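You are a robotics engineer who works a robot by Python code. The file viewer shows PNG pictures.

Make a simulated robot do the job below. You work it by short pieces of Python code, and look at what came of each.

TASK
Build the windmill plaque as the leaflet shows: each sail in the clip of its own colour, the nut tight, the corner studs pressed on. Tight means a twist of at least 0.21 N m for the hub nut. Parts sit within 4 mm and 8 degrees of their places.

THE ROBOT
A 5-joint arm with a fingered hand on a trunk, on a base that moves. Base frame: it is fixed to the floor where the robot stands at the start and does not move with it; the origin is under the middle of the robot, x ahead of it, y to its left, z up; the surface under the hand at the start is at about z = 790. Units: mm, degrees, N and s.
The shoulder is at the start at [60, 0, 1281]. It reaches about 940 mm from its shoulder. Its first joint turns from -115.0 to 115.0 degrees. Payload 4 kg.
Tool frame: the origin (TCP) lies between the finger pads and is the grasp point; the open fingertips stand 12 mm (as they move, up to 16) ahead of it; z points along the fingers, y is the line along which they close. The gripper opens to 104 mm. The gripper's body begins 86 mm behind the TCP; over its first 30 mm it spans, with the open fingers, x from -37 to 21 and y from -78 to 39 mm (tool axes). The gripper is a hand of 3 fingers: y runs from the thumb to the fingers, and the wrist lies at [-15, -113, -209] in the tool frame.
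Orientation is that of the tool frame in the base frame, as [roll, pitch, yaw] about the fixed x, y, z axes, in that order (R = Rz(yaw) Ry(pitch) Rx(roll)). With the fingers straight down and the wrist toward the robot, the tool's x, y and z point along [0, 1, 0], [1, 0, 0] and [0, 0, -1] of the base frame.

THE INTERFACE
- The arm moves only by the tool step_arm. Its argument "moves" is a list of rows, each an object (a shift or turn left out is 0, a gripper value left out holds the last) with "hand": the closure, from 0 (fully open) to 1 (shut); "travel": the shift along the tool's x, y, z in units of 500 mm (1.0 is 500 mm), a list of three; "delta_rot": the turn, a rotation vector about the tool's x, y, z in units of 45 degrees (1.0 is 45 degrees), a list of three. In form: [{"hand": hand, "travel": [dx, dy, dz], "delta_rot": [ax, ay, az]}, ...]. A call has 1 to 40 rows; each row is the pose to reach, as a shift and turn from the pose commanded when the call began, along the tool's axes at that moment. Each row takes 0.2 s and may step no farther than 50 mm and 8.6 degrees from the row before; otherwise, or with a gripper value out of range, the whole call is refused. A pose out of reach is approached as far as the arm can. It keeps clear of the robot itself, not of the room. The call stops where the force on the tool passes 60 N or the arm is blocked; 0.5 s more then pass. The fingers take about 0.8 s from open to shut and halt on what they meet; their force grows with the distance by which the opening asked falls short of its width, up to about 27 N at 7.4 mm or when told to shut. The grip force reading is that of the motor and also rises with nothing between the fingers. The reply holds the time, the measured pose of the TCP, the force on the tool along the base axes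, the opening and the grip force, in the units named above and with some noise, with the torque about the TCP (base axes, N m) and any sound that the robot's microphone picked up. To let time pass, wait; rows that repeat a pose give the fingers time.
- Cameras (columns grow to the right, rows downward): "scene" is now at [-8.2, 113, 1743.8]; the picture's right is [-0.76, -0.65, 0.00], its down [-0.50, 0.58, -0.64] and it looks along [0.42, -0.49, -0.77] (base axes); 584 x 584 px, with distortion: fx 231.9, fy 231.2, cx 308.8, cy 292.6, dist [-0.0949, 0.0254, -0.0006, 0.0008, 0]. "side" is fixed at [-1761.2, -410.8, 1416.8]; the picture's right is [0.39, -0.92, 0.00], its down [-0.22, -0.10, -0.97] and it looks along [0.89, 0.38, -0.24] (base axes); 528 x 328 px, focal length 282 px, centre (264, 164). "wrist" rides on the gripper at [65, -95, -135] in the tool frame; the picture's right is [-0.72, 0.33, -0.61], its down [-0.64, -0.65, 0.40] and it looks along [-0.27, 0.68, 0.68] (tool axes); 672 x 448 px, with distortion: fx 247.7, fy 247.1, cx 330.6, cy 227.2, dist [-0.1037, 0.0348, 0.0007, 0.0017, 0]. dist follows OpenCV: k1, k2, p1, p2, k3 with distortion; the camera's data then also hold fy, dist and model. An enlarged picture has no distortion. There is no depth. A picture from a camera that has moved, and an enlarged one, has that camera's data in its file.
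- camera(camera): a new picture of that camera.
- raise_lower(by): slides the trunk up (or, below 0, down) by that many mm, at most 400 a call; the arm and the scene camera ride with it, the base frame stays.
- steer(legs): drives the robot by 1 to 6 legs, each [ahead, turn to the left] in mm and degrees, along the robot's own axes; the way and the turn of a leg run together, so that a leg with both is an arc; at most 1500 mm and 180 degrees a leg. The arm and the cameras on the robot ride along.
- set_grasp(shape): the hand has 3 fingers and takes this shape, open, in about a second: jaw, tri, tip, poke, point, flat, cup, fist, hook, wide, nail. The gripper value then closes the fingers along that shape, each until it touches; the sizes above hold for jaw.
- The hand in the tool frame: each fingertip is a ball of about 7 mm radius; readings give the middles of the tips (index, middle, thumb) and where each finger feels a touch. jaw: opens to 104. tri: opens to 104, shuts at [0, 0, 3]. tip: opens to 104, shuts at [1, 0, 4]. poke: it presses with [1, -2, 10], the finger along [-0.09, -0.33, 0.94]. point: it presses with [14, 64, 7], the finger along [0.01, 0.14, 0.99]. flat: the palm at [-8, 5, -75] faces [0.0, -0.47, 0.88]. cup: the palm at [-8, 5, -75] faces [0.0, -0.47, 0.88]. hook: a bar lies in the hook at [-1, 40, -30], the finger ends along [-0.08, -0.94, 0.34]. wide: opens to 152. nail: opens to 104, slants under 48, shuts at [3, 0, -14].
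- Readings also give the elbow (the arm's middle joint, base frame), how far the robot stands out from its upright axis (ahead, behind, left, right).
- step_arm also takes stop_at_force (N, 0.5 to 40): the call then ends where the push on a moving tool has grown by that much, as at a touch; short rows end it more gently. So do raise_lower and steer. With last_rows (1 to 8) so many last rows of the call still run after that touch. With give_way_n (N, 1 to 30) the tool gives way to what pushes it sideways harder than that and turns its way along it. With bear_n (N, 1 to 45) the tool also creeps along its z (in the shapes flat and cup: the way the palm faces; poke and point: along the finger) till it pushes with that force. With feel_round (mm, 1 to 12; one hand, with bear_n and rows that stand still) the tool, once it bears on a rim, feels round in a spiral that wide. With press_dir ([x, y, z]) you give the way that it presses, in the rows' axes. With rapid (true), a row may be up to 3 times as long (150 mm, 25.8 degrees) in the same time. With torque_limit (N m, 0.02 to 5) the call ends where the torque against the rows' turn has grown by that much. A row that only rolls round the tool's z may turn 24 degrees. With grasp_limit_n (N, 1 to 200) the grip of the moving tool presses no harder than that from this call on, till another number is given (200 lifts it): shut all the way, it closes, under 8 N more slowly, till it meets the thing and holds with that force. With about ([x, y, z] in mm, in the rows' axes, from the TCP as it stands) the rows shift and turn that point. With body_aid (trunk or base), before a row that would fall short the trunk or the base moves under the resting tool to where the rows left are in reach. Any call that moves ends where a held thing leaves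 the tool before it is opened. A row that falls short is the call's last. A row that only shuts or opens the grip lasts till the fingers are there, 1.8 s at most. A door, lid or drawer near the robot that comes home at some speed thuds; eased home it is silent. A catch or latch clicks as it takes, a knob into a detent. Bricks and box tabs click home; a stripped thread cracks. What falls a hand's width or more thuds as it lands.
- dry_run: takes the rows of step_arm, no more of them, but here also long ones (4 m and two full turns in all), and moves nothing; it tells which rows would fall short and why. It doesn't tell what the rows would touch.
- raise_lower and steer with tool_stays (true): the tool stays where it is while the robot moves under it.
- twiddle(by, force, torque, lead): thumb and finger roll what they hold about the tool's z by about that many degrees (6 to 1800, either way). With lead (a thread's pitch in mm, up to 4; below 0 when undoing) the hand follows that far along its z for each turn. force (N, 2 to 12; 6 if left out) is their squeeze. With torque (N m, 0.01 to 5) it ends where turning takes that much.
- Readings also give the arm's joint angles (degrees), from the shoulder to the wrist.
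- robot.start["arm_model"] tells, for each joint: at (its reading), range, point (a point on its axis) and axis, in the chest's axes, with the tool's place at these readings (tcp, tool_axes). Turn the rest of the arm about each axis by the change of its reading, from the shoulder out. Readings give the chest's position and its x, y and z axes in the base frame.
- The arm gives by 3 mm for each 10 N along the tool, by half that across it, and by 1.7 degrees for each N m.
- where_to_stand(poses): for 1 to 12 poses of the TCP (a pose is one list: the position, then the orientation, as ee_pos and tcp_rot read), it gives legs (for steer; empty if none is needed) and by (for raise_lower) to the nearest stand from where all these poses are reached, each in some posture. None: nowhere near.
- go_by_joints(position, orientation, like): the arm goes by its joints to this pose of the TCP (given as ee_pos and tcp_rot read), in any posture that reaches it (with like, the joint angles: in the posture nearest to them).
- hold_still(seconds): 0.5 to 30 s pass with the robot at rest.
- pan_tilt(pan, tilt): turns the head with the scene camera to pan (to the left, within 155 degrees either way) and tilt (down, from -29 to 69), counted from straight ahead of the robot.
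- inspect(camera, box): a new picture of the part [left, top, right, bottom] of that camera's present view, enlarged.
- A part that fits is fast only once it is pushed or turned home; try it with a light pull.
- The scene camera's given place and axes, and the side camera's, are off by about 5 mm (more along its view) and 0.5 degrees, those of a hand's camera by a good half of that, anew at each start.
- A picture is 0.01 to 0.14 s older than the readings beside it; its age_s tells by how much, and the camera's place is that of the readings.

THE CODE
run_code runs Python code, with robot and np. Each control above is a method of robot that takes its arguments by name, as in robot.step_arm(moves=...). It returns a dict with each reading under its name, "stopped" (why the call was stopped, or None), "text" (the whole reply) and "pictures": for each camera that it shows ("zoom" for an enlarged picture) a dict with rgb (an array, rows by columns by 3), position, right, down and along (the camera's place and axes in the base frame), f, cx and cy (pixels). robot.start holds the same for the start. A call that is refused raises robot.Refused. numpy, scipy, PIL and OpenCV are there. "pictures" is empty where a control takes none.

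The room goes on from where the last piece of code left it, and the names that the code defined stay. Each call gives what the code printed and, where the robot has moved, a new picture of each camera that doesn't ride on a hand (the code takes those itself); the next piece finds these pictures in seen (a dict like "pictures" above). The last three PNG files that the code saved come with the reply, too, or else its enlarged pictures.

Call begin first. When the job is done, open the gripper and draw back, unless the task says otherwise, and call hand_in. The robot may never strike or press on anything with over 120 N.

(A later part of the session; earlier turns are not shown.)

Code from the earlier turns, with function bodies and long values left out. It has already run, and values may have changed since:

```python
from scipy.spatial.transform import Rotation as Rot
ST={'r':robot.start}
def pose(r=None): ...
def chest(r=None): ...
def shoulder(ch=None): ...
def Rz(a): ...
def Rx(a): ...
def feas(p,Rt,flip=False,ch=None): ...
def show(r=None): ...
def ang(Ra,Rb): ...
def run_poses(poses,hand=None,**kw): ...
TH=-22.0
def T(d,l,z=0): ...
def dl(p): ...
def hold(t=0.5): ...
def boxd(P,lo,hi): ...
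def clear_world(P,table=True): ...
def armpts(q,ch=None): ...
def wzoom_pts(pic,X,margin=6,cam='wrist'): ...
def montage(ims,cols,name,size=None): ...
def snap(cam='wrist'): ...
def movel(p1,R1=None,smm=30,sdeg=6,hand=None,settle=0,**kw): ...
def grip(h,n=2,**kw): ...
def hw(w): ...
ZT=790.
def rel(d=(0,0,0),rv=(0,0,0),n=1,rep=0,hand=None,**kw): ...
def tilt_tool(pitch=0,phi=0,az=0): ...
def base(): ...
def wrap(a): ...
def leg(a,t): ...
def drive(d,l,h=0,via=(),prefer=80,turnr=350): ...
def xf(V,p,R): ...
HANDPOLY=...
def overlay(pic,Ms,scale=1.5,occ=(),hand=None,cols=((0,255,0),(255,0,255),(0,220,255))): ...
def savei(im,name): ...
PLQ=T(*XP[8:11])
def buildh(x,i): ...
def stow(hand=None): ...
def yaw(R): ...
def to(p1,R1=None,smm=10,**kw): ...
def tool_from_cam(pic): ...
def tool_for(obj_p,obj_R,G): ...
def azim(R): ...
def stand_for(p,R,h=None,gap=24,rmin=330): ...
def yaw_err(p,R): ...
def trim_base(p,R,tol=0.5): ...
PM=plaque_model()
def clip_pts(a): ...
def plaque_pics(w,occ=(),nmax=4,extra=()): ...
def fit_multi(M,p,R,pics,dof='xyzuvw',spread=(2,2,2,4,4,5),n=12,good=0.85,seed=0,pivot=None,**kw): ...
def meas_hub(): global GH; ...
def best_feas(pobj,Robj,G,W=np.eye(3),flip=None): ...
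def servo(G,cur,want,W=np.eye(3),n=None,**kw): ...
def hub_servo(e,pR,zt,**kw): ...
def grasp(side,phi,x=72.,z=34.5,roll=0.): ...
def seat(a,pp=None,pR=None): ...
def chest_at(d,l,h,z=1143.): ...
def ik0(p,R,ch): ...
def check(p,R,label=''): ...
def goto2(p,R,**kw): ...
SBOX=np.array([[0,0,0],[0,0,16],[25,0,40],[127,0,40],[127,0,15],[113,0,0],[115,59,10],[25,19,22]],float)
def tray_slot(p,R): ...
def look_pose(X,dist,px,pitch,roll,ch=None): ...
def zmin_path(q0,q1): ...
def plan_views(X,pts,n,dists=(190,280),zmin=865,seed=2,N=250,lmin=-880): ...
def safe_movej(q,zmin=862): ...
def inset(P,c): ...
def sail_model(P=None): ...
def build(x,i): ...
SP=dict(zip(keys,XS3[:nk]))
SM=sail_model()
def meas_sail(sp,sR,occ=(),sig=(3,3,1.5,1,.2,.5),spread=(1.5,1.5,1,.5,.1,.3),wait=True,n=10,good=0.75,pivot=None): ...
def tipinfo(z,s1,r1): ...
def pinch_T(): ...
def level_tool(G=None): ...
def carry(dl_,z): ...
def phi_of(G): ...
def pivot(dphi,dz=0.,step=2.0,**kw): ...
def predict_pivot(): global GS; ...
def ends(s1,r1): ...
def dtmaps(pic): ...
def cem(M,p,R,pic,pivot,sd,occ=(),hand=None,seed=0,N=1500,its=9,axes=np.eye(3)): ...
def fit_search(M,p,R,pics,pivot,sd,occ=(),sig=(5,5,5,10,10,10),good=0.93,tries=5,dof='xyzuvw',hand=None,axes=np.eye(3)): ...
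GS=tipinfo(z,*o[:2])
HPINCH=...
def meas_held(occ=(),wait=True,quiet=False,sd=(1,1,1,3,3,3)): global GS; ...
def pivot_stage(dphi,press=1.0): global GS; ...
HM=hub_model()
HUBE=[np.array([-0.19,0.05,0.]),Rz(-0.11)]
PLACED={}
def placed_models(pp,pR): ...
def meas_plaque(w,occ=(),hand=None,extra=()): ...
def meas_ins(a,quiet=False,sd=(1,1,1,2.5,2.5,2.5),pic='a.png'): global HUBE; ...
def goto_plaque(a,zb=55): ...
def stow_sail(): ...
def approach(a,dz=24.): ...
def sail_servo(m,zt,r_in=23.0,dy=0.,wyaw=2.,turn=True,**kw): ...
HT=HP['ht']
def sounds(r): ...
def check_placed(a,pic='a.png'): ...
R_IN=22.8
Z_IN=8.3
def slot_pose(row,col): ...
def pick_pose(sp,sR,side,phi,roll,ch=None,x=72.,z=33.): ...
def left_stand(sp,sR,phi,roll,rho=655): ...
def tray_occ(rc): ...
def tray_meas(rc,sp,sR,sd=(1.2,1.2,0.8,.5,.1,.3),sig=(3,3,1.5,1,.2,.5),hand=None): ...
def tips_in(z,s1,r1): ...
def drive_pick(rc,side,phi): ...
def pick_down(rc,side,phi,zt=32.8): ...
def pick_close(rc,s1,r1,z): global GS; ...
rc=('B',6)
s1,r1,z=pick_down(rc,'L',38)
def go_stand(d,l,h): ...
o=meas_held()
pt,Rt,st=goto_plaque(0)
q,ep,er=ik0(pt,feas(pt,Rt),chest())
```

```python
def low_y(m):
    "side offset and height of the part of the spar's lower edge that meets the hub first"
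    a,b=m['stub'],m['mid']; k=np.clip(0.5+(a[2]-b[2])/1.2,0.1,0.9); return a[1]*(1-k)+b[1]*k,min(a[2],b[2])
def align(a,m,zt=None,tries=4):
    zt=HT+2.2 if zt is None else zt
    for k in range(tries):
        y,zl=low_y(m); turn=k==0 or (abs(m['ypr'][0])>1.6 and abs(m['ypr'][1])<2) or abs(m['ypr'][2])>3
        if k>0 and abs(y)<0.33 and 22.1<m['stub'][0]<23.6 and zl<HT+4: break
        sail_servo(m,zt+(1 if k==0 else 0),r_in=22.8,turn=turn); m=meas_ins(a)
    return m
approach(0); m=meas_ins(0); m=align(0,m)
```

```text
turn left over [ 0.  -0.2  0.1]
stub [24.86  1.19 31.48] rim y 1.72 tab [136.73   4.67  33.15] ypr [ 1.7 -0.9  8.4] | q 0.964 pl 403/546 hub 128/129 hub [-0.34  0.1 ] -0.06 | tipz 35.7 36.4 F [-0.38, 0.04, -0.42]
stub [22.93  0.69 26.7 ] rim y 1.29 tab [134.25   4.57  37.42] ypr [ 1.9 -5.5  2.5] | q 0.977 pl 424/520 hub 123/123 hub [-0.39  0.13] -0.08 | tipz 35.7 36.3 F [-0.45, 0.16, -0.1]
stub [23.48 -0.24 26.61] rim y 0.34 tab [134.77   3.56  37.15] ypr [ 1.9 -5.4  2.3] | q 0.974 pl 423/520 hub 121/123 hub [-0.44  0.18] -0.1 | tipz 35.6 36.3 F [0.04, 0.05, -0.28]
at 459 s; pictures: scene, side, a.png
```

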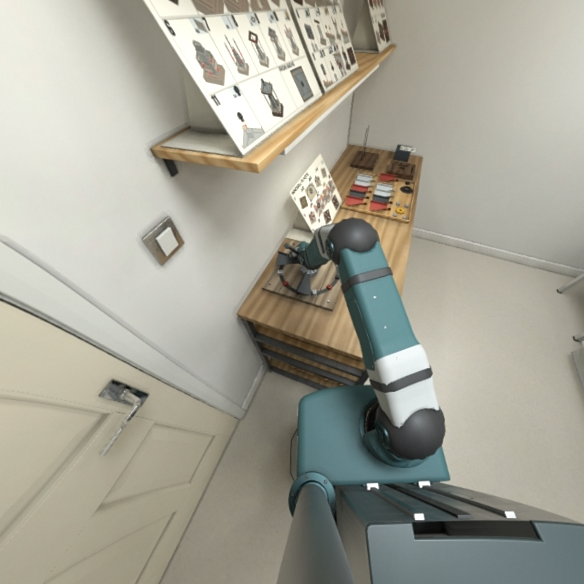

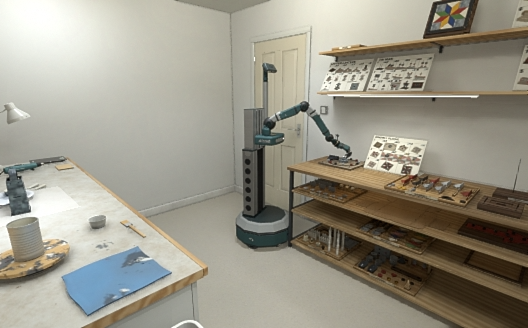

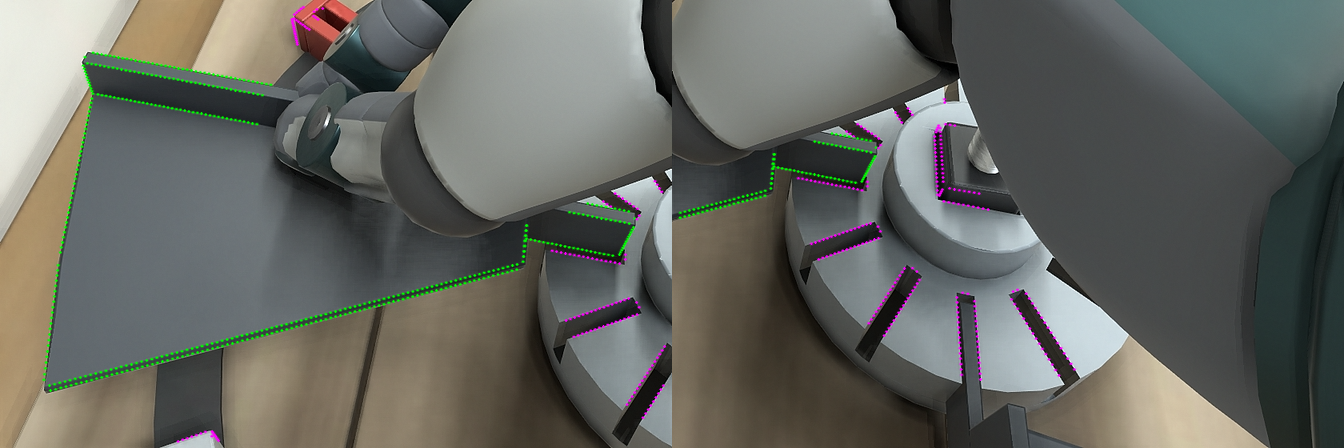

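```python
def enter_hub(a,m,tries=4):
    for k in range(tries):
        y,zl=low_y(m); Fh=m['hub'][1]@Rz(a)
        r=rel(Fh@[0,-y*0.7 if k==0 else 0,-(zl-HT+3.5)],n=8,stop_at_force=1.5); m=meas_ins(a)
        y,zl=low_y(m)
        if max(m['stub'][2],m['mid'][2])<HT-0.8 or zl<HT-2: return m,True
        print('not in yet',r['stopped'] is not None)
        if abs(y)<0.45 and zl<HT-0.3: continue
        rel((0,0,2.5)); m=meas_ins(a); 
        for j in range(3):
            y,zl=low_y(m)
            if abs(y)<0.3 and m['stub'][0]>22: break
            sail_servo(m,HT+2,r_in=22.8,turn=False); m=meas_ins(a)
    return m,False
m,ok=enter_hub(0,m); print(ok)
def steer_tab(a,m,tries=5):
    for k in range(tries):
        ty=(m['tab'][1]*2+m['tab2'][1])/3-0.3*0; Fp=m['pl'][1]@Rz(a); hi=min(m['tab'][2],m['tab2'][2])
        rr=m['stub'][0]+SP['tb']
        if abs(ty)<0.6 and rr<135.7 and hi<21: break
        dz=-max(0,min(hi-19.3,m['stub'][2]-9.5))
        r=rel(Fp@[np.clip(22.7-m['stub'][0],-1.2,1),np.clip(-ty*0.6,-3,3),dz],n=max(2,int(-dz/1.2)),stop_at_force=3); m=meas_ins(a)
    return m
if ok: m=steer_tab(0,m)
```

```text
stub [23.4   0.21 21.43] rim y 0.63 tab [134.7    2.85  31.58] ypr [ 1.3 -5.2  2.4] | q 0.949 pl 416/508 hub 114/116 hub [-0.5   0.21] -0.13 | tipz 35.7 36.4 F [-0.14, 0.05, -0.11]
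True
stub [22.56 -0.44  9.88] rim y -0.23 tab [133.81   0.86  20.63] ypr [ 0.6 -5.5  3.7] | q 0.99 pl 397/479 hub 100/103 hub [-0.51  0.21] -0.11 | tipz 35.9 37.1 F [0.82, 0.19, 0.11]
stub [23.21 -0.31  8.55] rim y -0.32 tab [134.31  -0.37  20.73] ypr [-0.1 -6.2  4.1] | q 0.986 pl 408/487 hub 102/108 hub [-0.52  0.23] -0.12 | tipz 36.0 37.2 F [-0.27, 0.28, -0.02]
at 466 s; pictures: scene, side, a.png
```

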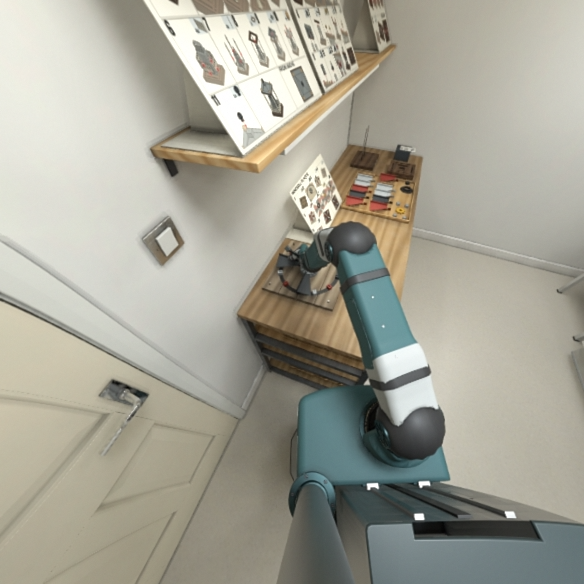

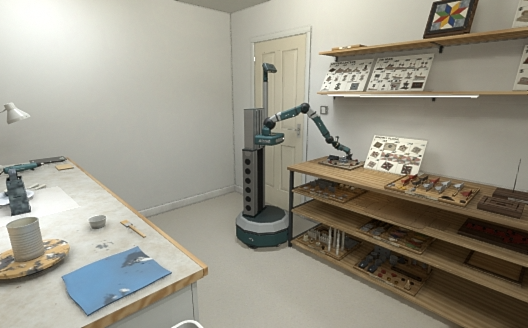

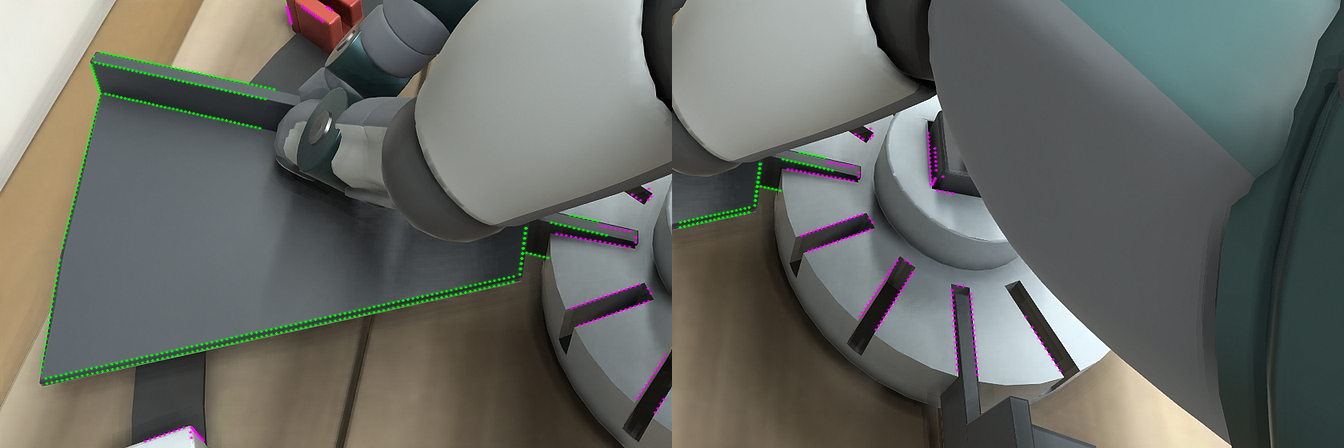

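```python
def seat_down(a,m,tries=4):
    for k in range(tries):
        if m['stub'][2]<9.2 and m['tab'][2]<9.4: return m,True
        if min(m['tab'][2],m['tab2'][2])>15.8 and k>0:
            print('on the clip'); rel((0,0,2)); m=meas_ins(a); m=steer_tab(a,m)
        s1,r1=m['s']; pp,pR=m['pl']; Fp=pR@Rz(a); cs=GS[1].T@(pinch_T()-GS[0])
        cur=Fp.T@(s1+r1@cs-pp); d=np.array([22.7+cs[0]-cur[0],0,Z_IN+cs[2]-cur[2]-1.2])
        d[1]=-np.clip((m['tab'][1]*0.5 if m['tab'][2]>16 else 0),-1,1)
        r=rel(Fp@d,n=max(4,int(np.linalg.norm(d)/0.8)),stop_at_force=3.5); m=meas_ins(a)
    return m,(m['stub'][2]<9.2 and m['tab'][2]<9.4)
def release(a):
    r=grip(hw(14),n=2); rel((0,0,45),n=5); check_placed(a)
m,ok=seat_down(0,m); print(ok)
if ok: release(0)
```

```text
stub [23.59 -0.68  6.77] rim y -0.57 tab [135.46   0.62   9.53] ypr [ 0.6 -1.4  2.6] | q 0.978 pl 370/438 hub 88/91 hub [-0.38  0.14] 0.17 | tipz 36.4 36.0 F [-0.68, -0.08, 0.57]
stub [23.53 -0.43  6.6 ] rim y -0.36 tab [135.41   0.64   9.5 ] ypr [ 0.4 -1.5  4.2] | q 0.978 pl 372/436 hub 81/88 hub [-0.36  0.13] 0.2 | tipz 35.4 36.8 F [0.38, 1.48, 2.45]
stub [23.56 -0.44  6.58] rim y -0.35 tab [135.42   0.67   9.65] ypr [ 0.5 -1.6  4.3] | q 0.978 pl 371/434 hub 79/87 hub [-0.38  0.15] 0.15 | tipz 35.3 38.1 F [-0.73, 2.72, 4.49]
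stub [23.59 -0.6   6.17] rim y -0.42 tab [135.33   0.71  10.03] ypr [ 0.6 -2.   4.4] | q 0.97 pl 341/432 hub 78/87 hub [-0.47  0.23] -0.05 | tipz 35.3 36.7 F [-3.11, 3.81, 6.09]
False
at 474 s; pictures: scene, side, a.png
```

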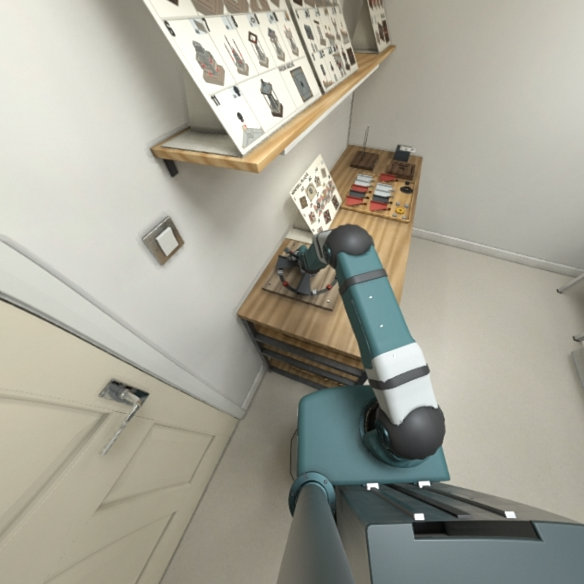

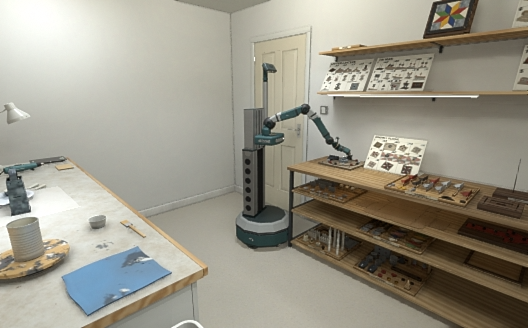

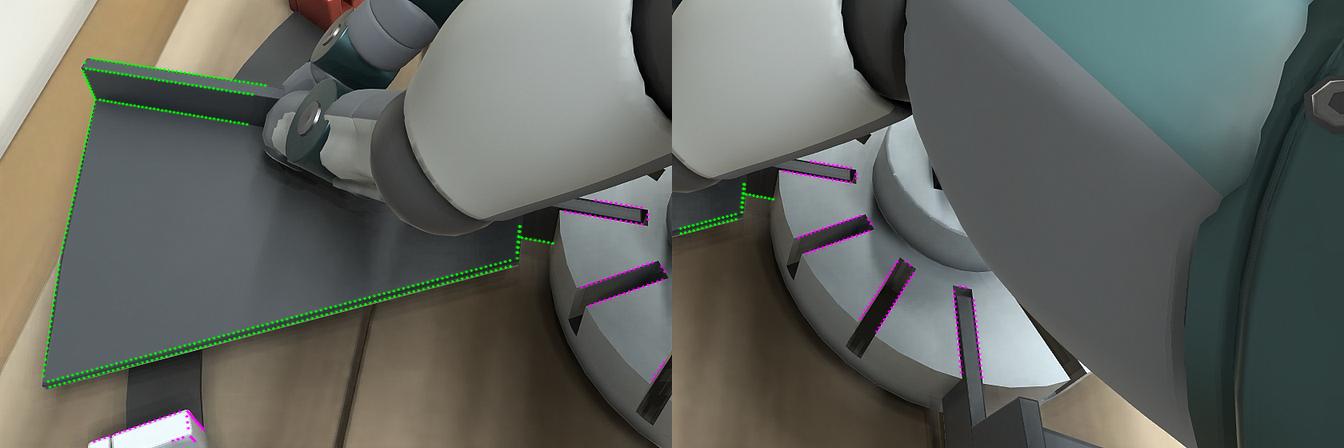

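```python
def seated(m): return (m['stub'][2]+m['tab'][2])/2<9.0 and m['stub'][2]<10.5 and m['tab'][2]<10.8
def seat_down(a,m,tries=4):
    for k in range(tries):
        if seated(m): return m,True
        if min(m['tab'][2],m['tab2'][2])>15.3 and k>0:
            print('on the clip'); rel((0,0,2.5)); m=meas_ins(a); m=steer_tab(a,m)
        s1,r1=m['s']; pp,pR=m['pl']; Fp=pR@Rz(a); cs=GS[1].T@(pinch_T()-GS[0])
        cur=Fp.T@(s1+r1@cs-pp); d=np.array([22.7+cs[0]-cur[0],0,Z_IN+cs[2]-cur[2]-1.2])
        d[1]=-np.clip((m['tab'][1]*0.5 if m['tab'][2]>16 else 0),-1,1)
        r=rel(Fp@d,n=max(4,int(np.linalg.norm(d)/0.8)),stop_at_force=3.5); m=meas_ins(a)
        if np.linalg.norm(ST['r']['mean force'])>5: break
    return m,seated(m)
rel(np.array([-3.11,3.81,6.09])*0.3); print(hold()['mean force']); release(0)
```

```text
[0.49, 1.14, 4.31]
placed 0 stub [22.38  0.09  8.91] tab [134.65   0.22   7.6 ] ypr [ 0.1  0.7 -0.9] q 0.974 plaque [748.77 212.09 807.89] -0.27
at 479 s; pictures: scene, side, a.png
```

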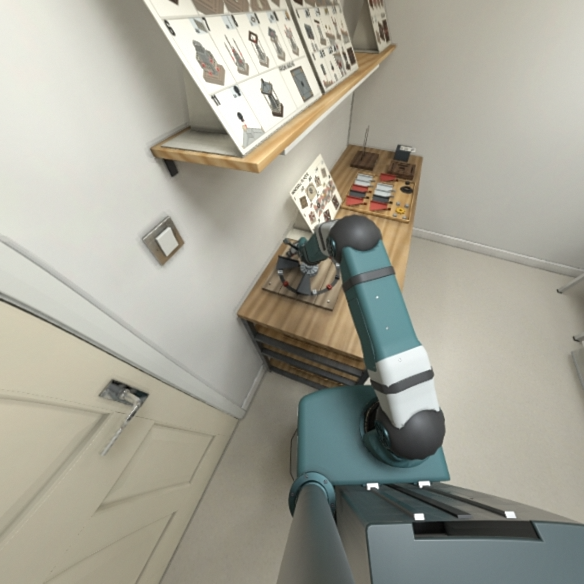

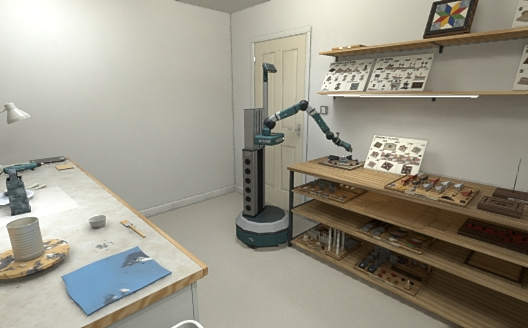

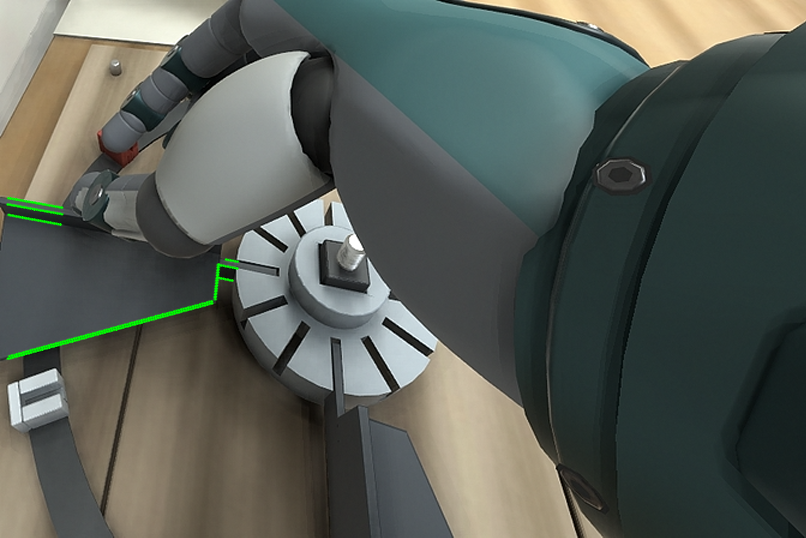

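```python
def drive_pick(rc,side,phi):
    sp,sR=slot_pose(*rc); stow(hand=hw(16))
    if side=='L': l=left_stand(sp,sR,phi,5)[0]; go_stand(3,l,-5)
    else: go_stand(3,-868,5)
def slot_pose(row,col):
    return T((464.35 if row=='F' else 608.0)-0.85*(col-1),-402.0-72.05*(col-1)-(0 if row=='F' else 1.4),795.5),Rz(TH-0.69)@Rx(-2.5)
rc=('F',2); drive_pick(rc,'R',42); s1,r1,z=pick_down(rc,'R',42,zt=33.5); show()
```

```text
Traceback (most recent call last):
  File "code71", line 6, in go_stand
    elif d0>60: drive(d,l,h,via=[(-60,900,180)],prefer=90,turnr=385 if l>500 else 385)
                ~~~~~^^^^^^^^^^^^^^^^^^^^^^^^^^^^^^^^^^^^^^^^^^^^^^^^^^^^^^^^^^^^^^^^^
  File "code28", line 26, in drive
    line_to(d-b*np.cos(np.radians(h)),l-b*np.sin(np.radians(h)),prefer)
    ~~~~~~~^^^^^^^^^^^^^^^^^^^^^^^^^^^^^^^^^^^^^^^^^^^^^^^^^^^^^^^^^^^^
  File "code28", line 18, in line_to
    d0,l0,h0=base(); leg(sg*dist,0)
                     ~~~^^^^^^^^^^^
  File "code28", line 10, in leg
    r=upd(robot.steer(legs=[[float(a),float(t)]]))
          ~~~~~~~~~~~^^^^^^^^^^^^^^^^^^^^^^^^^^^^
Refused: -1801.1707309435906 is not a number from -1500 to 1500
at 496 s; pictures: scene, side
```

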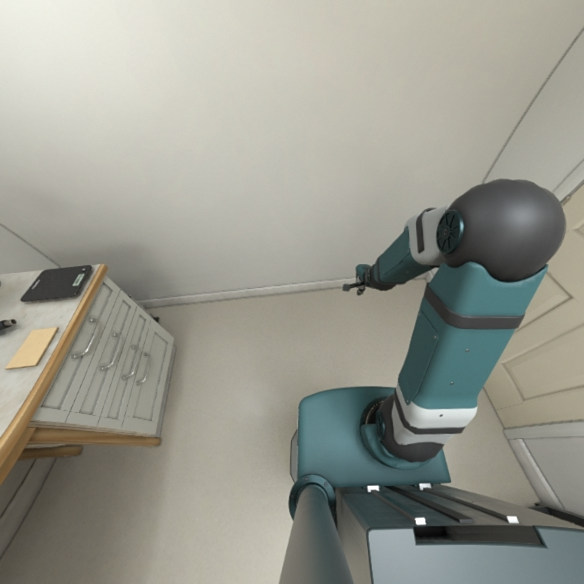

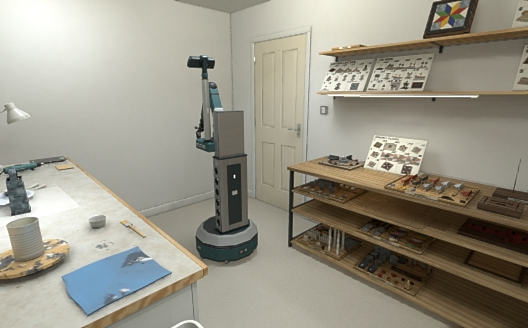

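```python
def base_clear(d,l):
    P=np.array([[d,l,0.]])
    return min(boxd(P,[312,-1270,-1],[940,505,1])[0],880-d,l+1235+60,d+1150)
def line_to(d,l,prefer=90):
    for k in range(5):
        d0,l0,h0=base(); dist=np.hypot(d-d0,l-l0)
        if dist<8: return
        h=np.degrees(np.arctan2(l-l0,d-d0)); sg=1
        if abs(wrap(h+180-prefer))<abs(wrap(h-prefer)): h=wrap(h+180); sg=-1
        leg(0,wrap(h-h0))
        if abs(wrap(h-base()[2]))>1.2 and dist>300: leg(0,wrap(h-base()[2]))
        if dist<900: leg(sg*dist,0); return
        leg(sg*dist/np.ceil(dist/800),0)
def go_stand(d,l,h):
    d0,l0,h0=base()
    if d>60 and d0>60: drive(d,l,h,prefer=-150,turnr=380)
    elif d>60: drive(d,l,h,via=[(-70,900,90)],prefer=180,turnr=385)
    elif d0>60: drive(d,l,h,via=[(-70,900,180)],prefer=90,turnr=380)
    else: drive(d,l,h,turnr=375)
print(base()); go_stand(3,-868,5); s1,r1,z=pick_down(rc,'R',42,zt=33.5); show()
```

```text
(np.float64(-60.17150426251763), np.float64(891.041570340456), np.float64(82.12506412601465))
base [   3.2 -867.7    6. ] [-321.0, -804.2, -16.0] [-322.1, -805.7, 1142.8] t 514.1
skew -6.2
hover q 0.937 off [-0.38 -0.76  0.66] (array([72.7, 13.1, 55.7]), array([ 67.8, -17.3,  54.4]))
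down q 0.989 (array([75.3, 15. , 39.9]), array([ 70.3, -15.4,  38.6])) [-0.35, -0.04, -0.2] False
down q 0.981 (array([74.3, 14.6, 34.1]), array([ 69.4, -15.8,  32.8])) [0.12, 0.29, 0.06] False
t 522.8 pos [317.2, -639.5, 831.9] rot [179.7, 41.8, 150.9] F [-0.1, -0.4, 0.6] T [-0.02, -0.02, -0.02] w 16.0 gf 0.0 q [-35.6, 51.9, 0.0, 109.5, 0.0, -35.1, -56.0] stop None
at 523 s; pictures: scene, side, a.png
```

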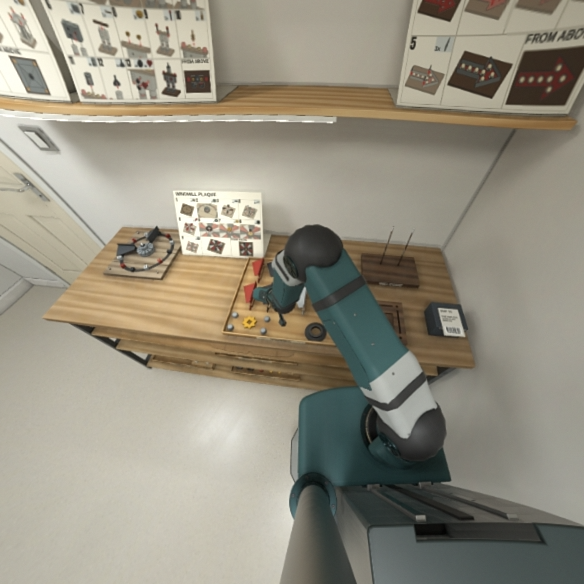

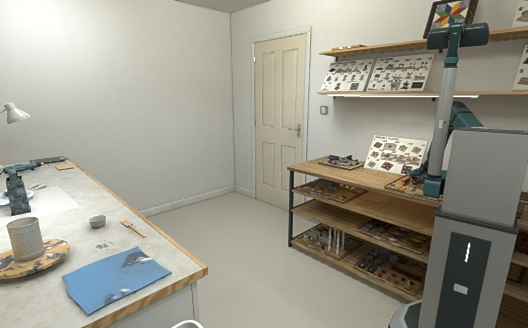

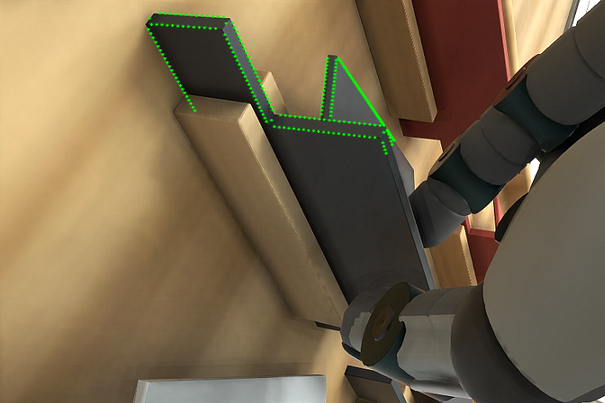

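```python
rel((0,0,-1.2)); o=pick_close(rc,s1,r1,z)
```

```text
held q 0.942 dturn [0.3 0.3 0.1] ypr [-0.5  0.1 -2.1] phi 41.9 tips [71.5  7.3 33. ] [70.7 -5.6 33.7] gf 9.9 F [1.17, 1.9, 2.71]
held q 0.938 dturn [2.1 3.2 0.1] ypr [-0.6  3.4 -0.1] phi 45.1 tips [72.   7.5 32.9] [71.4 -6.8 33.8] gf 4.2 F [0.3, 0.68, -0.2]
held q 0.935 dturn [-7.4 -1.2 -5.6] ypr [-6.1  1.9 -7.7] phi 44.0 tips [71.6  7.8 33.4] [71.7 -6.6 33.2] gf 4.3 F [-0.13, 0.5, -0.07]
at 530 s; pictures: scene, side, a.png
```

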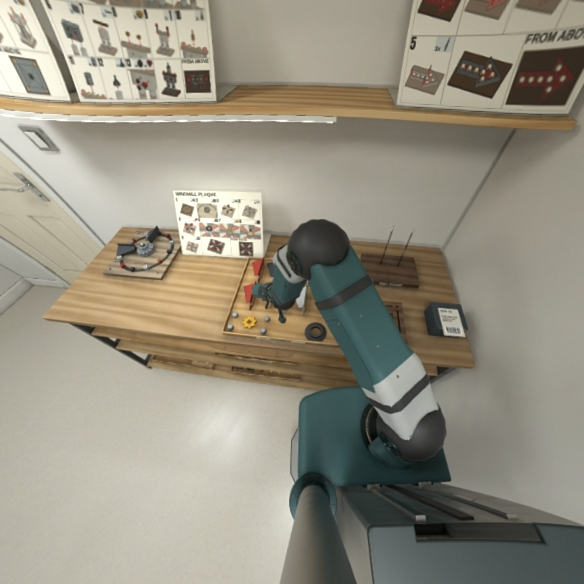

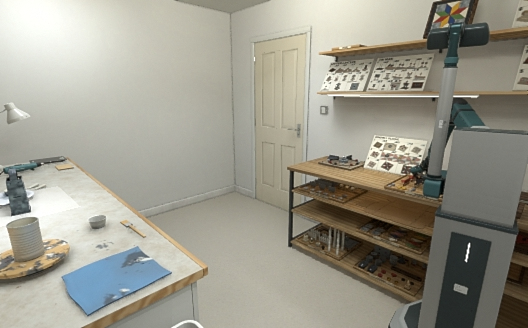

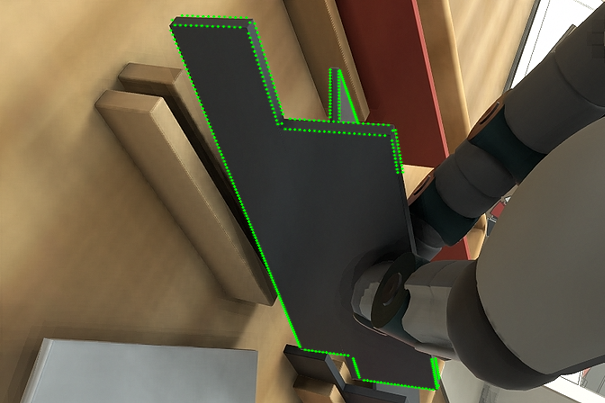

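```python
def pivoted(G,dphi):
    c=pinch_T(); D=Rot.from_rotvec(G[1][:,1]*dphi,degrees=True).as_matrix(); return c+D@(G[0]-c),D@G[1]
def pivot_stage(dphi,press=1.0):
    global GS
    p0,R0=pose(); c=pinch_T(); C=p0+R0@c; G2=pivoted(GS,dphi); R1=level_tool(G2)
    cs=GS[1].T@(c-GS[0]); lever=(112.3-cs[0]) if dphi<0 else cs[0]
    dip=lever*np.sin(np.radians(abs(dphi))); up=np.array([0,0,dip+4.5]); P=[]
    def add(Ck,Rk):
        for _ in range(3): Rk=feas(Ck-Rk@c,Rk)
        P.append((Ck-Rk@c,Rk)); return Rk
    add(C+up/2,R0); add(C+up,R0); R1=feas(C+up-R1@c,R1); rv=Rot.from_matrix(R1@R0.T).as_rotvec(); n=int(np.ceil(ang(R0,R1)/4))
    for k in range(1,n+1): R2=add(C+up,Rot.from_rotvec(rv*k/n).as_matrix()@R0)
    xs=R2@GS[1][:,0]; xs[2]=0; xs/=np.linalg.norm(xs)
    back=np.sign(dphi)*cs[2]*np.sin(np.radians(abs(dphi)))*xs*0.8
    add(C+up-[0,0,3],R2); D=dip+1.5+press; m=int(np.ceil(D/1.5))
    for k in range(1,m+1): add(C+up-[0,0,3+D*k/m]+back*k/m,R2)
    r=run_poses(P); GS=G2; return r
def pivot_spot():
    s=dl(shoulder()); C=[(d,l) for d in (450,470) for l in range(-170,390,20)]
    return min(C,key=lambda c:abs(np.hypot(c[0]-s[0],c[1]-s[1])-540)+0.02*abs(c[1]-100))
def pivot_to(phi):
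    spot=pivot_spot(); carry(spot,885); o=meas_held()
    R=level_tool(); p=pose()[0]; to([p[0],p[1],ZT+7-(R@GS[0])[2]],R,smm=15); o=meas_held()
    r=rel((0,0,-12),n=14,stop_at_force=1.5); assert r['stopped']; o=meas_held(quiet=True); press=0.7
    for k in range(9):
        e=phi-phi_of(GS)
        if k==0: sg=np.sign(e)
        e+=sg*2.0
        if abs(e)<1.2 or e*sg<0: break
        n=np.ceil(abs(e)/13); pivot_stage(e/n,press); o=meas_held(sd=(1,1,1,3,3,4))
        f=(np.array(ST['r']['fingertips'])-GS[0])@GS[1]; assert max(f[0][2],f[2][2])<39 and o[2]['q']>0.75
        press=np.clip((2.5-ST['r']['mean force'][2])*0.35,-1.5,1.2)
    rel((0,0,25),n=5); o=meas_held(); savei(overlay(o[3],SM.at(*o[:2]),0.9,(),HPINCH),'a.png'); return o
def plan_place(a,phi):
    G=pivoted(GS,phi-phi_of(GS)); pt,Rt=tool_for(*seat(a),G); st=stand_for(pt,Rt); print('plan',a,phi,'stand',np.round(st),'az',round(azim(Rt)-TH)); return st
rel((0,0,50),n=4); stow_sail(); o=meas_held(); st=plan_place(270,10); go_stand(*st[:3]); o=pivot_to(10)
pt,Rt,st=goto_plaque(270); print(yaw_err(pt,Rt))
```

```text
held q 0.947 dturn [ 0.8  0.1 -1. ] ypr [-44.8   0.2   0.9] phi 44.0 tips [71.2  7.6 33.6] [70.8 -7.  33.2] gf 4.7 F [-0.25, 0.11, 0.0]
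plan 270 10 stand [  9. 321. -16. 570.] az -16
base [  7.1 314.8 -17.5] [127.1, 286.2, -39.3] [124.5, 289.2, 1143.1] t 554.4
held q 0.936 dturn [-0.7  0.4 -3.2] ypr [-91.9   0.1  -0.9] phi 44.2 tips [70.8  7.5 32.8] [70.3 -7.5 32.8] gf 4.7 F [-0.08, -0.15, -0.08]
held q 0.935 dturn [-1.4 -0.1  0.8] ypr [-91.4   0.5  -1.7] phi 44.2 tips [71.1  7.6 32.6] [71.8 -5.7 32.8] gf 4.5 F [-0.27, -0.21, 0.01]
held q 0.925 dturn [-0.8  0.1  1.1] ypr [-99.8   0.2  -0.8] phi 31.9 tips [71.2  7.2 33.1] [69.7 -5.5 32.6] gf 4.7 F [-0.07, -0.18, 0.28]
held q 0.921 dturn [-1.1  0.5  0.1] ypr [-109.1    0.5   -0.8] phi 20.5 tips [71.   7.1 32.9] [70.8 -6.7 32.5] gf 5.1 F [-0.3, -0.9, 1.23]
held q 0.89 dturn [-0.2  0.5  0.5] ypr [-119.8    0.3   -0.3] phi 8.5 tips [71.   7.  32.7] [69.7 -6.6 31.9] gf 5.6 F [-0.84, -0.08, 1.97]
held q 0.872 dturn [-0.6  5.3  0. ] ypr [-119.8    5.8   -0.9] phi 13.9 tips [69.5  5.8 32.9] [69.7 -6.8 32.4] gf 4.2 F [0.28, -0.38, -0.2]
stand [ 10. 323. -16. 552.] az -16
-0.8375396803223509
at 576 s; pictures: scene, side, a.png
```

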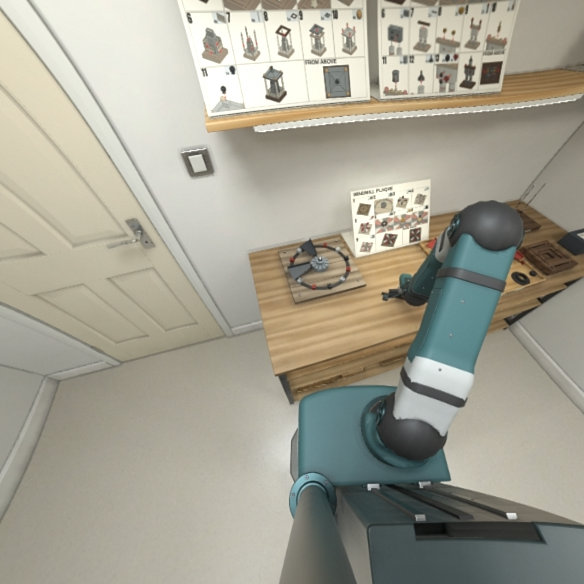

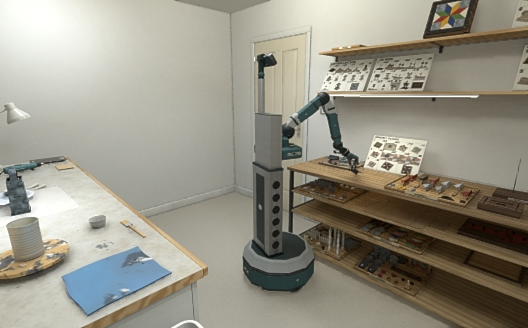

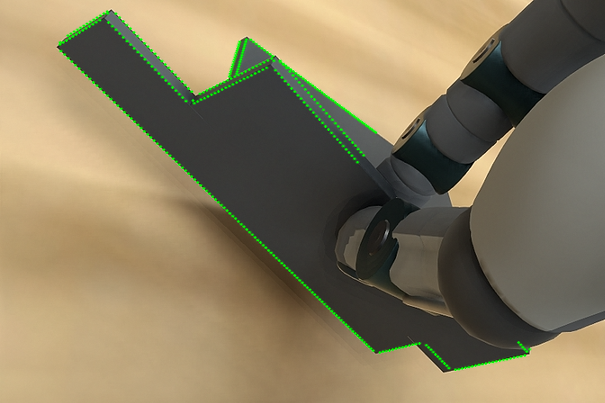

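```python
def approach(a,dz=24.):
    p,R=pose(); zb=(p+R@GS[0])[2]
    if zb<895: movel(p+[0,0,900-zb],level_tool(),smm=20)
    sp,sR=seat(a); sp=sp+sR@[3,0,0]; pt,Rt=tool_for(sp,sR,GS)
    goto2(pt+[0,0,82],Rt,minclear=12,smm=25,sdeg=4)
    o=meas_held(quiet=True)
    p1,R1,res=best_feas(sp+[0,0,dz],sR,GS); print('turn left over',res.round(1)); return to(p1,R1,smm=10)
approach(270); m=meas_ins(270); m=align(270,m)
```

```text
turn left over [ 0.5 -0.4  0.6]
stub [24.17 -2.96 31.5 ] rim y -2.58 tab [136.47  -1.6   30.99] ypr [ 1.   0.3 -0.2] | q 0.915 pl 1117/1563 hub 232/238 hub [-0.46 -0.05] -0.29 | tipz 32.9 32.4 F [-0.22, -0.33, -0.01]
stub [23.82  0.5  28.57] rim y 0.61 tab [136.23  -0.03  25.79] ypr [0.  1.4 0.1] | q 0.912 pl 1214/1620 hub 240/246 hub [-0.47 -0.16] -0.33 | tipz 33.0 32.5 F [-0.59, 0.21, -0.14]
stub [21.52 -0.08 26.5 ] rim y 0.08 tab [133.99  -0.25  23.48] ypr [0.2 1.5 0.1] | q 0.894 pl 1174/1582 hub 230/234 hub [-0.48 -0.23] -0.31 | tipz 32.9 32.4 F [-0.09, -0.21, -0.03]
stub [22.85  0.97 27.03] rim y 1.10 tab [135.41   0.66  24.09] ypr [0.2 1.5 0.1] | q 0.894 pl 1158/1577 hub 226/231 hub [-0.48 -0.3 ] -0.3 | tipz 33.0 32.5 F [0.55, -0.03, 0.03]
stub [23.48 -0.3  27.  ] rim y -0.17 tab [136.08  -0.58  24.09] ypr [0.2 1.5 0.2] | q 0.901 pl 1180/1584 hub 228/232 hub [-0.5  -0.36] -0.29 | tipz 32.9 32.4 F [-0.24, 0.05, 0.63]
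at 587 s; pictures: scene, side, a.png
```

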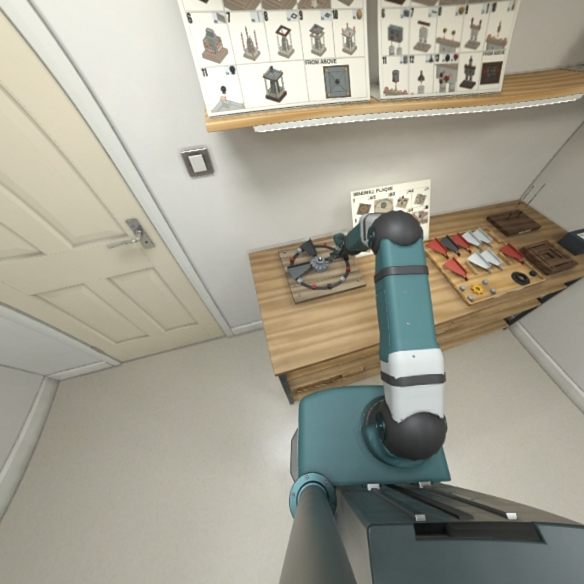

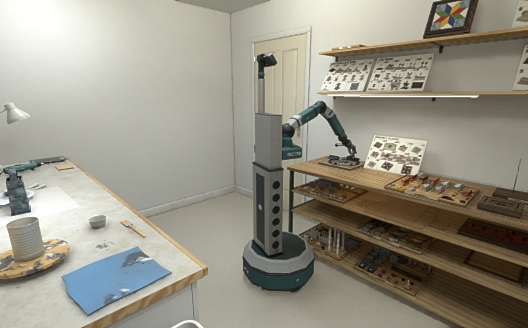

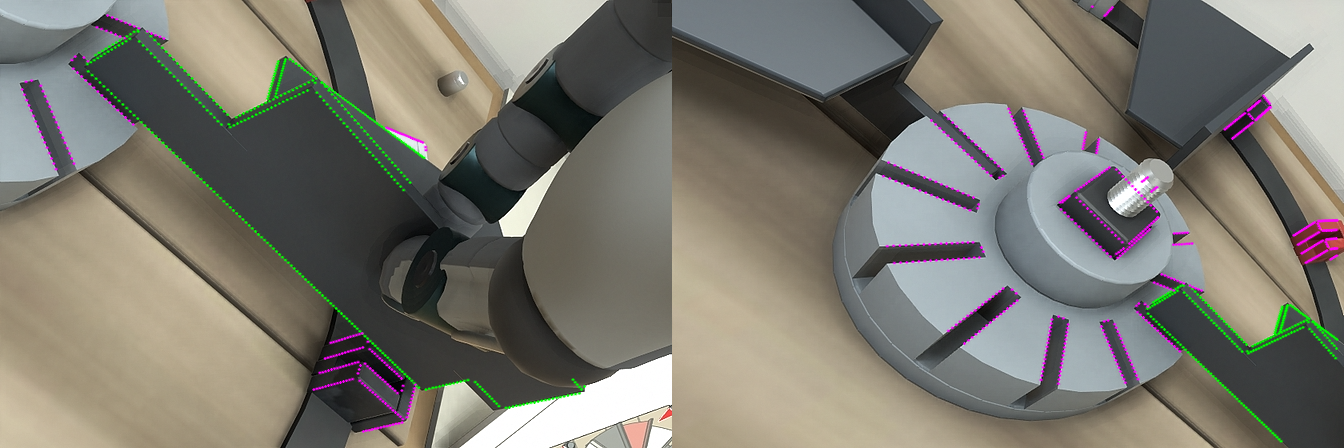

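```python
_mp=meas_plaque
def meas_plaque(w,occ=(),hand=None,extra=()):
    global HUBE
    HUBE=[HUBE[0]*0.7,Rz(yaw(HUBE[1])*0.8)]
    return _mp(w,occ,hand,extra)
def finish(a,m):
    m,ok=enter_hub(a,m)
    if not ok: print('HUB ENTRY FAILED'); return m,False
    m=steer_tab(a,m); m,ok=seat_down(a,m)
    if ok:
        F=np.array(ST['r']['mean force'])
        if np.linalg.norm(F)>2.5: rel(F*0.25)
        release(a)
    else: print('NOT SEATED')
    return m,ok
m,ok=finish(270,m)
```

```text
stub [22.51  0.31 21.71] rim y 0.46 tab [135.07   0.19  18.74] ypr [ 0.2  1.5 -0.1] | q 0.895 pl 1214/1613 hub 227/231 hub [-0.39 -0.31] -0.29 | tipz 33.2 32.6 F [-0.07, -0.03, -0.25]
stub [23.01  0.23  8.47] rim y 0.31 tab [135.6   -0.32   7.93] ypr [-0.   0.3 -0.3] | q 0.867 pl 1246/1662 hub 234/234 hub [-0.33 -0.31] -0.34 | tipz 33.4 32.8 F [0.06, 0.21, 0.14]
placed 270 stub [22.57 -2.08 10.46] tab [134.83  -1.05   8.79] ypr [ 0.5  0.8 -3.3] q 0.895 plaque [747.41 213.3  808.46] -0.64
at 597 s; pictures: scene, side, a.png
```

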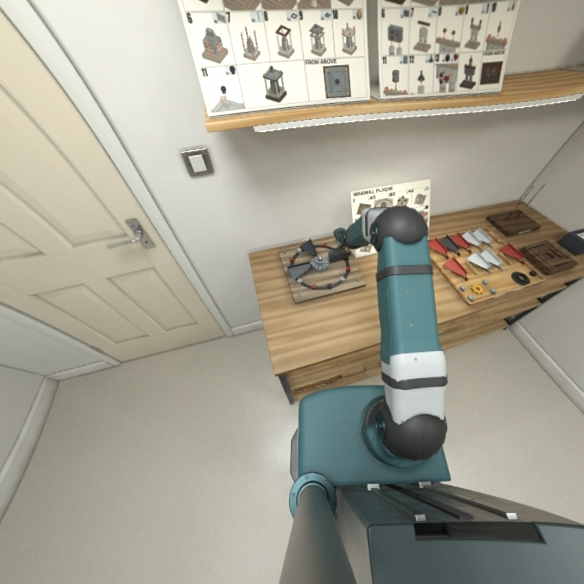

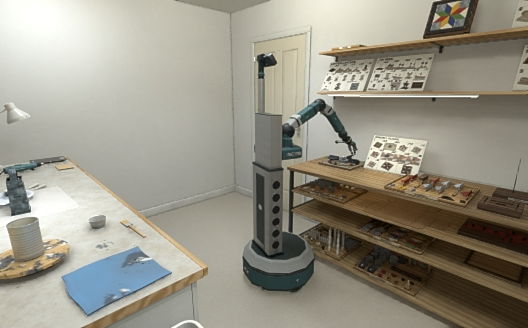

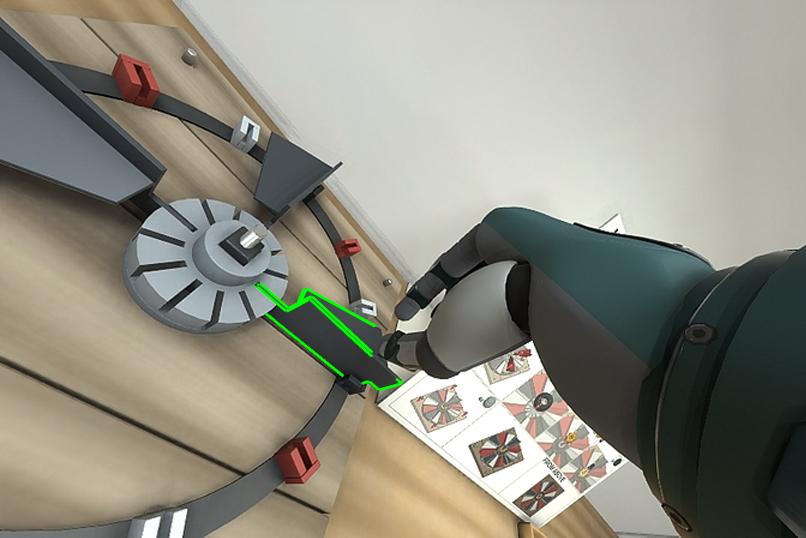

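```python
def nominal(a): R=Rz(a); return R@np.array([R_IN,0,8.2]),R@Rx(-2)
def check_placed(a,pic='a.png'):
    hold(); w=snap(); pp,pR,hp,hR,ip,ih,zh,pics=meas_plaque(w,SM.at(*seat(a)).solids,hand=HANDPOLY)
    sp,sR=seat(a,pp,pR); z=wzoom_pts(w,xf(SBOX,sp,sR),margin=9)
    occ=(PM.at(pp,pR)+HM.at(hp,hR)).solids+[s for k,v in PLACED.items() if k!=a for s in SM.at(pp+pR@v[0],pR@v[1]).solids]
    s1,r1,info=fit_search(SM,sp,sR,[z],sp+sR@[60,0,8],(.7,.7,.7,1.5,1.5,1),occ,good=0.88)
    F=pR@Rz(a); print('placed',a,'stub',F.T@(s1-pp),'tab',F.T@(s1+r1@[SP['tb'],0,0]-pp),'ypr',Rot.from_matrix(F.T@r1).as_euler('ZYX',degrees=True).round(1),'q',info['q'],'plaque',dl(pp),round(yaw(pR)-TH,2))
    PLACED[a]=nominal(a)
    if pic: montage([overlay(z,SM.at(s1,r1),1,occ,HANDPOLY),zh['rgb']],2,pic)
for a in PLACED: PLACED[a]=nominal(a)
goto2(PLQ+T(10,-120,120),tilt_tool(-12,0,-40),minclear=25); check_placed(270)
```

```text
placed 270 stub [22.58 -1.54 13.04] tab [134.85  -1.75  11.33] ypr [-0.1  0.9 -3.6] q 0.789 plaque [748.36 213.66 808.82] -0.68
at 599 s; pictures: scene, side, a.png
```

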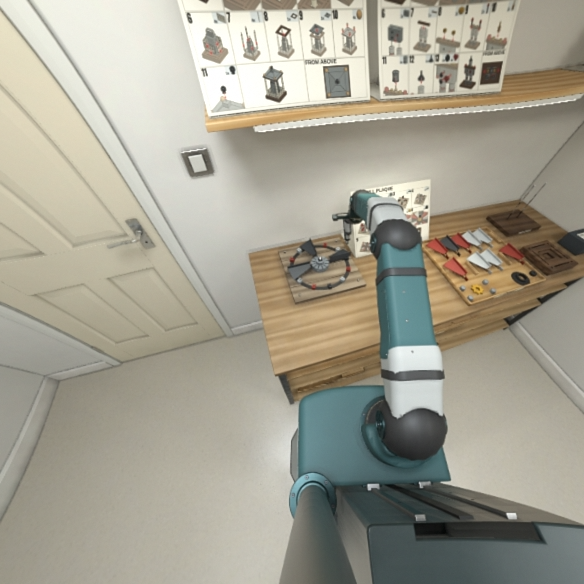

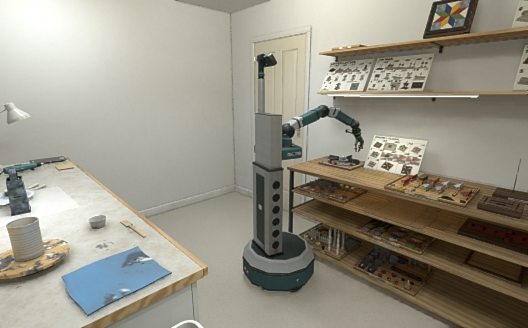

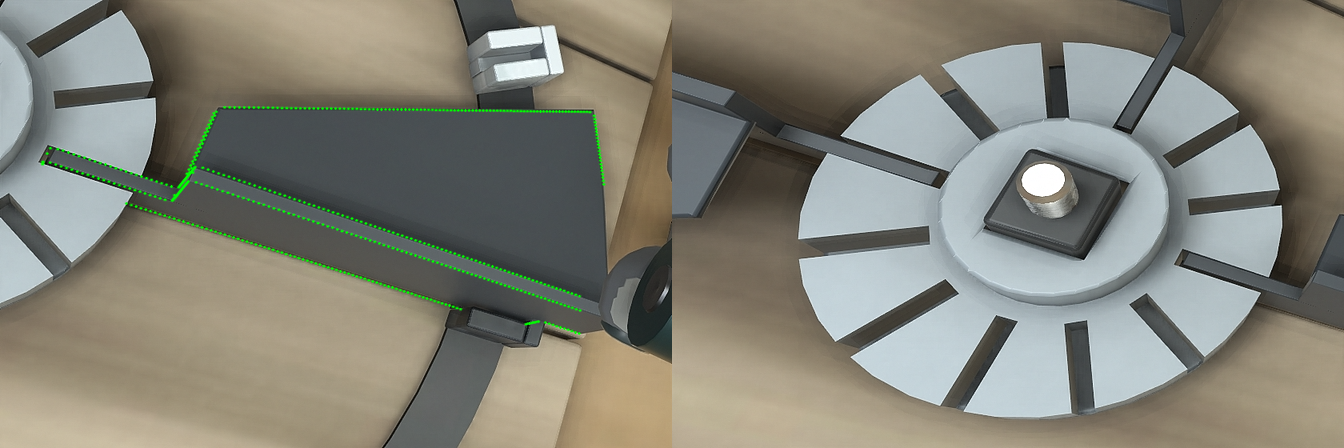

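```python
rc=('B',2); drive_pick(rc,'R',44); s1,r1,z=pick_down(rc,'R',44,zt=32.5)
f=tips_in(z,s1,r1)
if abs(f[0][1]+f[1][1])<5 and f[0][2]<35.5: o=pick_close(rc,s1,r1,z)
```

```text
base [   4.6 -874.8    3.2] [-321.0, -814.0, -18.9] [-323.4, -812.8, 1142.7] t 621.8
skew -11.9
hover q 0.933 off [-0.89 -0.54  0.4 ] (array([74. , 14.3, 53.9]), array([ 66.4, -15.6,  54.2]))
down q 0.934 (array([76.1, 14.8, 36.4]), array([ 68.3, -15.1,  36.8])) [0.23, 0.25, -0.13] False
down q 0.988 (array([75.2, 14.8, 32.1]), array([ 67.5, -15.1,  32.5])) [0.35, 0.13, -0.14] False
held q 0.971 dturn [-0.5  0.5  0.1] ypr [-0.7  0.1 -3. ] phi 43.6 tips [73.1  7.8 31.3] [71.  -5.9 33.9] gf 9.8 F [3.2, 0.51, 3.45]
held q 0.965 dturn [ 2.6  2.7 -0.3] ypr [-0.9  3.  -0.6] phi 46.5 tips [74.   6.5 32.5] [70.7 -6.9 33.8] gf 4.6 F [-0.06, 0.24, 0.22]
held q 0.961 dturn [ -3.3  -2.3 -10.7] ypr [-11.7   0.3  -4.2] phi 44.5 tips [72.6  7.6 32.5] [71.9 -6.9 33.6] gf 5.0 F [-0.17, 0.14, -0.62]
at 637 s; pictures: scene, side, a.png
```

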